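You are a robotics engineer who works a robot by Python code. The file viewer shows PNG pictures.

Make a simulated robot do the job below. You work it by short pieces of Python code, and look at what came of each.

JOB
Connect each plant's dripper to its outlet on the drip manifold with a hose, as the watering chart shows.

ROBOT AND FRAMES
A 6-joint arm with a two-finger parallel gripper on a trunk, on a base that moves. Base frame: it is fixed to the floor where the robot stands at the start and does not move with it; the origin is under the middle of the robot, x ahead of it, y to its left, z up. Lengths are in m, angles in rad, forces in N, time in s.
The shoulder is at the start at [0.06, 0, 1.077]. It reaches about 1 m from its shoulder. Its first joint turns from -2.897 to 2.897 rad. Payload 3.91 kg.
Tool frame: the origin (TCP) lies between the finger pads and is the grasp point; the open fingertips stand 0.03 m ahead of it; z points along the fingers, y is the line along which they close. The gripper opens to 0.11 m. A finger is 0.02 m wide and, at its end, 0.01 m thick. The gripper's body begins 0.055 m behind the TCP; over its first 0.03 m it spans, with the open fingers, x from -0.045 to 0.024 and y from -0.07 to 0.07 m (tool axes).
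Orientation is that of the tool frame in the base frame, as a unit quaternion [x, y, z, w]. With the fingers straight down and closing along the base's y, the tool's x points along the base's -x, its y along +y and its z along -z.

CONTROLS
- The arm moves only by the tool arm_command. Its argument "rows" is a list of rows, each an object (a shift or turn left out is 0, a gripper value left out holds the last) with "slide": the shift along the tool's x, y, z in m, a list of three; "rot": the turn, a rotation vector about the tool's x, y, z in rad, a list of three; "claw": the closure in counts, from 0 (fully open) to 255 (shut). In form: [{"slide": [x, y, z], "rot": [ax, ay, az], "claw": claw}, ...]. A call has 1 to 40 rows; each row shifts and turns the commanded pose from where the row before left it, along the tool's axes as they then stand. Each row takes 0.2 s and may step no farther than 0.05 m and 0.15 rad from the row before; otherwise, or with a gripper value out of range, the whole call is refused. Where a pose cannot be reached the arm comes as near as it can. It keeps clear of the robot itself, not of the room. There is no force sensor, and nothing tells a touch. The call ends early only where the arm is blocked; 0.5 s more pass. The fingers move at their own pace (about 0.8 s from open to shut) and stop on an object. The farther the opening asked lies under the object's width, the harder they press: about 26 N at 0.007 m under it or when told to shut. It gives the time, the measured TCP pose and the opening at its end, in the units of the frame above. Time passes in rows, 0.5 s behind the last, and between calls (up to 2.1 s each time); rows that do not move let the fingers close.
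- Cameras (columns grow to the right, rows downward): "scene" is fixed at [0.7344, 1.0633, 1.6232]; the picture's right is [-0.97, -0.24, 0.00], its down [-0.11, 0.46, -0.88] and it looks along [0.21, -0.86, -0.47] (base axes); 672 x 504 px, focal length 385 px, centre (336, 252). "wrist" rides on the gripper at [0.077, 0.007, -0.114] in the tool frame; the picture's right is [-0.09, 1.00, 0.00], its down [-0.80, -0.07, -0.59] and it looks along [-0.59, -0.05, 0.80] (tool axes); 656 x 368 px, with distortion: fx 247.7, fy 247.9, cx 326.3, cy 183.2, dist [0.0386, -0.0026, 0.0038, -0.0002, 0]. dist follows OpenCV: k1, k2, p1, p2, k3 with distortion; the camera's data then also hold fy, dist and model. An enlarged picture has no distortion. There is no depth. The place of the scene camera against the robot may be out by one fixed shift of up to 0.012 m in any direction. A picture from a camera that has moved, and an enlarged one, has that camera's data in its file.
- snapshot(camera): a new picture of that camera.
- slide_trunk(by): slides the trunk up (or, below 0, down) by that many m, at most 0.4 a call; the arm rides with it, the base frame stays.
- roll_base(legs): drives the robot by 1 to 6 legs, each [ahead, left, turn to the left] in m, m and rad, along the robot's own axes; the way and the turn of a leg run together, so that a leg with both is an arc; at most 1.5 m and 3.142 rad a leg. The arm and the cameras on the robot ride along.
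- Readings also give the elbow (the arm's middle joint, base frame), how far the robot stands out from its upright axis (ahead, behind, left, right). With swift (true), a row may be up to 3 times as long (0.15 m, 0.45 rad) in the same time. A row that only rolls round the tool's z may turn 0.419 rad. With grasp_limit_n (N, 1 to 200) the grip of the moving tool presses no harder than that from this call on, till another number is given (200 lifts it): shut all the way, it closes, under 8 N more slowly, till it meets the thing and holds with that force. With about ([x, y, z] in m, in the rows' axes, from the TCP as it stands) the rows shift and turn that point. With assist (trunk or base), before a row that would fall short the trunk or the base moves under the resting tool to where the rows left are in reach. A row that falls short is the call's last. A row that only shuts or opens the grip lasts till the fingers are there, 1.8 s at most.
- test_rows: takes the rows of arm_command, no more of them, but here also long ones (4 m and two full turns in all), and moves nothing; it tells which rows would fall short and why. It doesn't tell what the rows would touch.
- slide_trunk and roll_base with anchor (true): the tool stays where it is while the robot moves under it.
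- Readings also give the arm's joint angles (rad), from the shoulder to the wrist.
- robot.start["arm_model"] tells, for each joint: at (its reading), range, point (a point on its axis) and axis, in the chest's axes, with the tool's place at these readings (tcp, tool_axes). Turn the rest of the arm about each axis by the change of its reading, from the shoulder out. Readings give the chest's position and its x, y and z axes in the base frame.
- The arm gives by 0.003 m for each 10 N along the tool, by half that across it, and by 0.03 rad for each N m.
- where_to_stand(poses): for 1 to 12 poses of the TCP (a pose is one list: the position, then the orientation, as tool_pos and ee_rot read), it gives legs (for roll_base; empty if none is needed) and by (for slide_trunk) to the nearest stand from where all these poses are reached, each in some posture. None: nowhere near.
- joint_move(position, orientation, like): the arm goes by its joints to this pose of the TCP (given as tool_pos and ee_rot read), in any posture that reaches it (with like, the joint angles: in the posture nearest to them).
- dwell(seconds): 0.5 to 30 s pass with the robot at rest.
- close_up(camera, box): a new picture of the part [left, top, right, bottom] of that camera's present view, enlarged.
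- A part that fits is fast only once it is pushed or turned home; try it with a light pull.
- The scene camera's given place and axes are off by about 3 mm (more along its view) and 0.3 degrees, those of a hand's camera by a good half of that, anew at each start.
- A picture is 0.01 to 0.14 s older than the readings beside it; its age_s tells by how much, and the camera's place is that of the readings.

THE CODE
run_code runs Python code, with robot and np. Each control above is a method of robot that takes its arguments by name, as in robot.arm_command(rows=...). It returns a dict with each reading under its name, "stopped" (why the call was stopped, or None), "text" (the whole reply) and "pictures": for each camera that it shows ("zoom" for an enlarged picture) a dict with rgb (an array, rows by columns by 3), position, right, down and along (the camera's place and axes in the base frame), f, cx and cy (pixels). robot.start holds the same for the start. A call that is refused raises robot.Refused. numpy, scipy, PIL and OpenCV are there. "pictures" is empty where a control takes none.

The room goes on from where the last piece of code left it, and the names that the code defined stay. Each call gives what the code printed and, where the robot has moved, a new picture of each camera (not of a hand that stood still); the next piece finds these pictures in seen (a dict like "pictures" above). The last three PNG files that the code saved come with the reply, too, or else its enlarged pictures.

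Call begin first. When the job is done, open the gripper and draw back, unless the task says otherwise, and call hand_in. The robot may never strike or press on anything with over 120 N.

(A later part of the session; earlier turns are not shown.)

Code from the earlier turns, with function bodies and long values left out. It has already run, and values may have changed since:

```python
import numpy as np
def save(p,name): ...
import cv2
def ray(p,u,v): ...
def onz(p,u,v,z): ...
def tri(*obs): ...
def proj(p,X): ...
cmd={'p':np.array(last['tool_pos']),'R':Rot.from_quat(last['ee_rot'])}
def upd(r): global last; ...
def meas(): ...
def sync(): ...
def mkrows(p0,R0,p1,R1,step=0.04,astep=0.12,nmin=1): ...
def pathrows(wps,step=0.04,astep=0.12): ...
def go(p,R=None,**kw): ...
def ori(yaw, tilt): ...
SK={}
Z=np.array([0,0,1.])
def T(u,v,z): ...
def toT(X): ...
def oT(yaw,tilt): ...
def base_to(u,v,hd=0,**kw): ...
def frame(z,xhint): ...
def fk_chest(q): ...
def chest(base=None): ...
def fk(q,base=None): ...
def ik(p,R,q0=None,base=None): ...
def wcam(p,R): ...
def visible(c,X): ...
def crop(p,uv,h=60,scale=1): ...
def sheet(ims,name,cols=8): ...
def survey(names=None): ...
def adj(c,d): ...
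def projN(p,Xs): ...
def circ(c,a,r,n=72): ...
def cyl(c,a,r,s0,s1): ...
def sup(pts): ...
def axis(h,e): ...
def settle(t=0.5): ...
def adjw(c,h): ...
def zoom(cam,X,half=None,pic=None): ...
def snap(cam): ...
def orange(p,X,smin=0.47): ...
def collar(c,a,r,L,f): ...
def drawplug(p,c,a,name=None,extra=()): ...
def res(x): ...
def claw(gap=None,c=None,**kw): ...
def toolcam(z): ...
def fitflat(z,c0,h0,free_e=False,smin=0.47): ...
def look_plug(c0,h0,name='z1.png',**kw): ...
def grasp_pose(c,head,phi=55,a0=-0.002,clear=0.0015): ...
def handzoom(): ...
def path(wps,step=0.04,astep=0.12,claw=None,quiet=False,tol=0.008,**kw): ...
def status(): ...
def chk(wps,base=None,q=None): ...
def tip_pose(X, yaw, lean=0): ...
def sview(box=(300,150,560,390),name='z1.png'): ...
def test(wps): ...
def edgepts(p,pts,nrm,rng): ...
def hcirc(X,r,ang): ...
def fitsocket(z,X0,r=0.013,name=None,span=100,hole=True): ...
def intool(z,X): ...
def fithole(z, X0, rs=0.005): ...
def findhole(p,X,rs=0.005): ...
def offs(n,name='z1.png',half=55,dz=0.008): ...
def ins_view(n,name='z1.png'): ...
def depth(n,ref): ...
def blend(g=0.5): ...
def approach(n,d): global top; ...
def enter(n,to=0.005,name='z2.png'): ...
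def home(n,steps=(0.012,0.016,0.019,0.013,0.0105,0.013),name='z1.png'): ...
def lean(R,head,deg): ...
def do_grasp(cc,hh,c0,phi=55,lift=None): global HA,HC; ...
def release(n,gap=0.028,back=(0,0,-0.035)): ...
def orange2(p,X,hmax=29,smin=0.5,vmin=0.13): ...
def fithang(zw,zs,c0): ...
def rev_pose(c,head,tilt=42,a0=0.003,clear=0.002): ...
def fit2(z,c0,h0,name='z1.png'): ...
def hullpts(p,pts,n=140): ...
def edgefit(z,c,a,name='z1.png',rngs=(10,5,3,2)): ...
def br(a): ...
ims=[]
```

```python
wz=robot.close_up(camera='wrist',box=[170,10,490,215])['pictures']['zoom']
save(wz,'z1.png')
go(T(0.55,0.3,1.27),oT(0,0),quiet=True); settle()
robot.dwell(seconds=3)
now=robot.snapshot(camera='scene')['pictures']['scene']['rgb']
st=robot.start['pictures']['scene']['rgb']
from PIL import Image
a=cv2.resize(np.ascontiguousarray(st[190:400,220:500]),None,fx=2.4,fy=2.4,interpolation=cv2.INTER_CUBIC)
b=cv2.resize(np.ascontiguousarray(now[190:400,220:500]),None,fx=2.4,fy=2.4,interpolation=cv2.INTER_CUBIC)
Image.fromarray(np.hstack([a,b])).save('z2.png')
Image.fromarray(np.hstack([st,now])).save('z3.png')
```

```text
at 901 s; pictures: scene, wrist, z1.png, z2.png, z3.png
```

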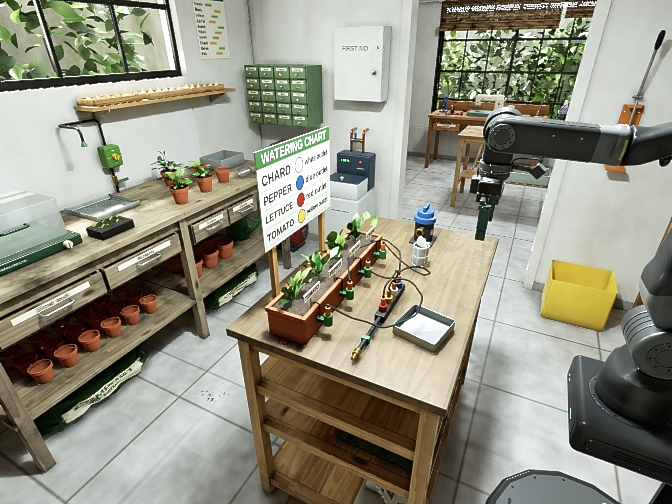

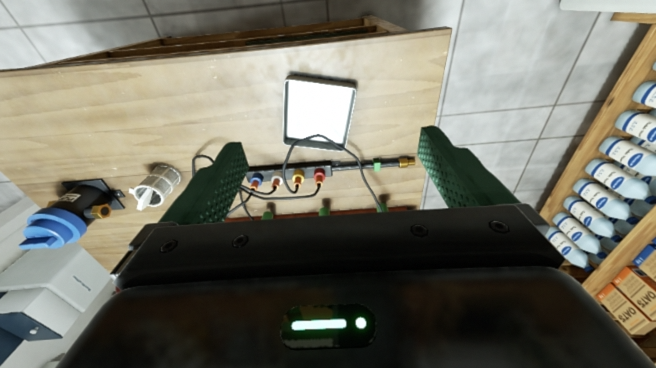

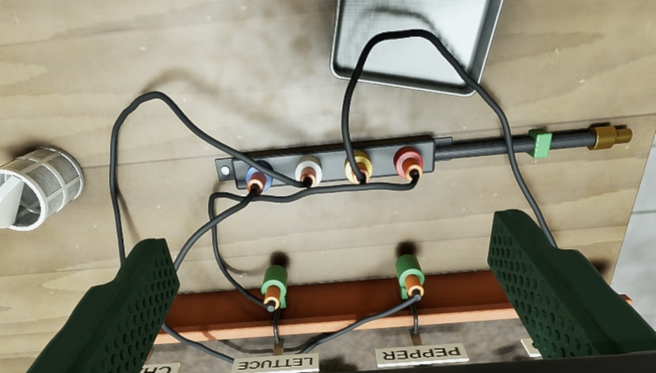

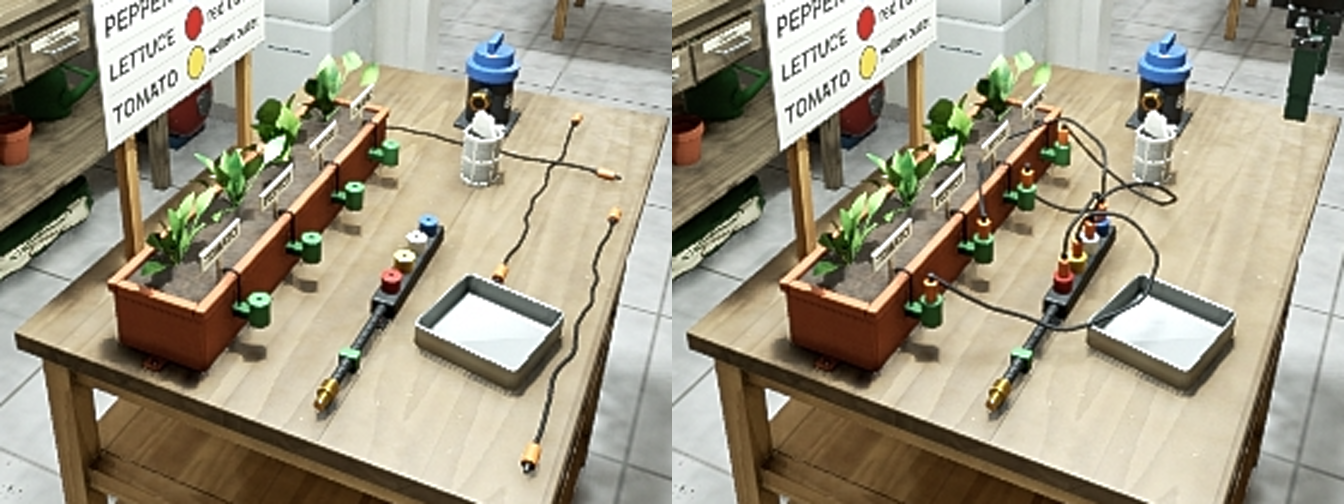

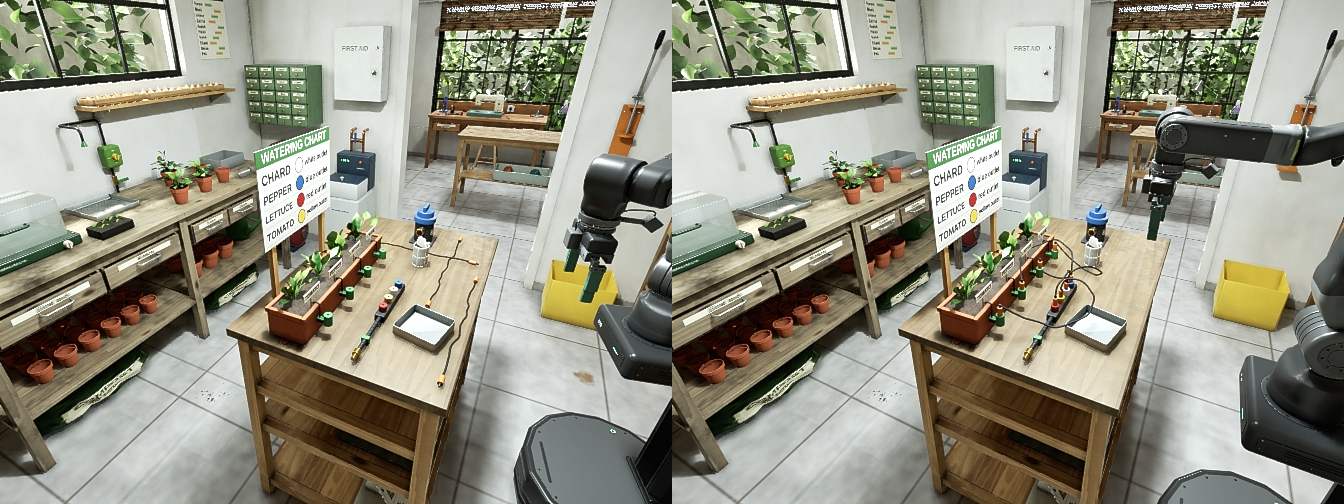

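Request:
hand_in()

```text
Handed in.
```

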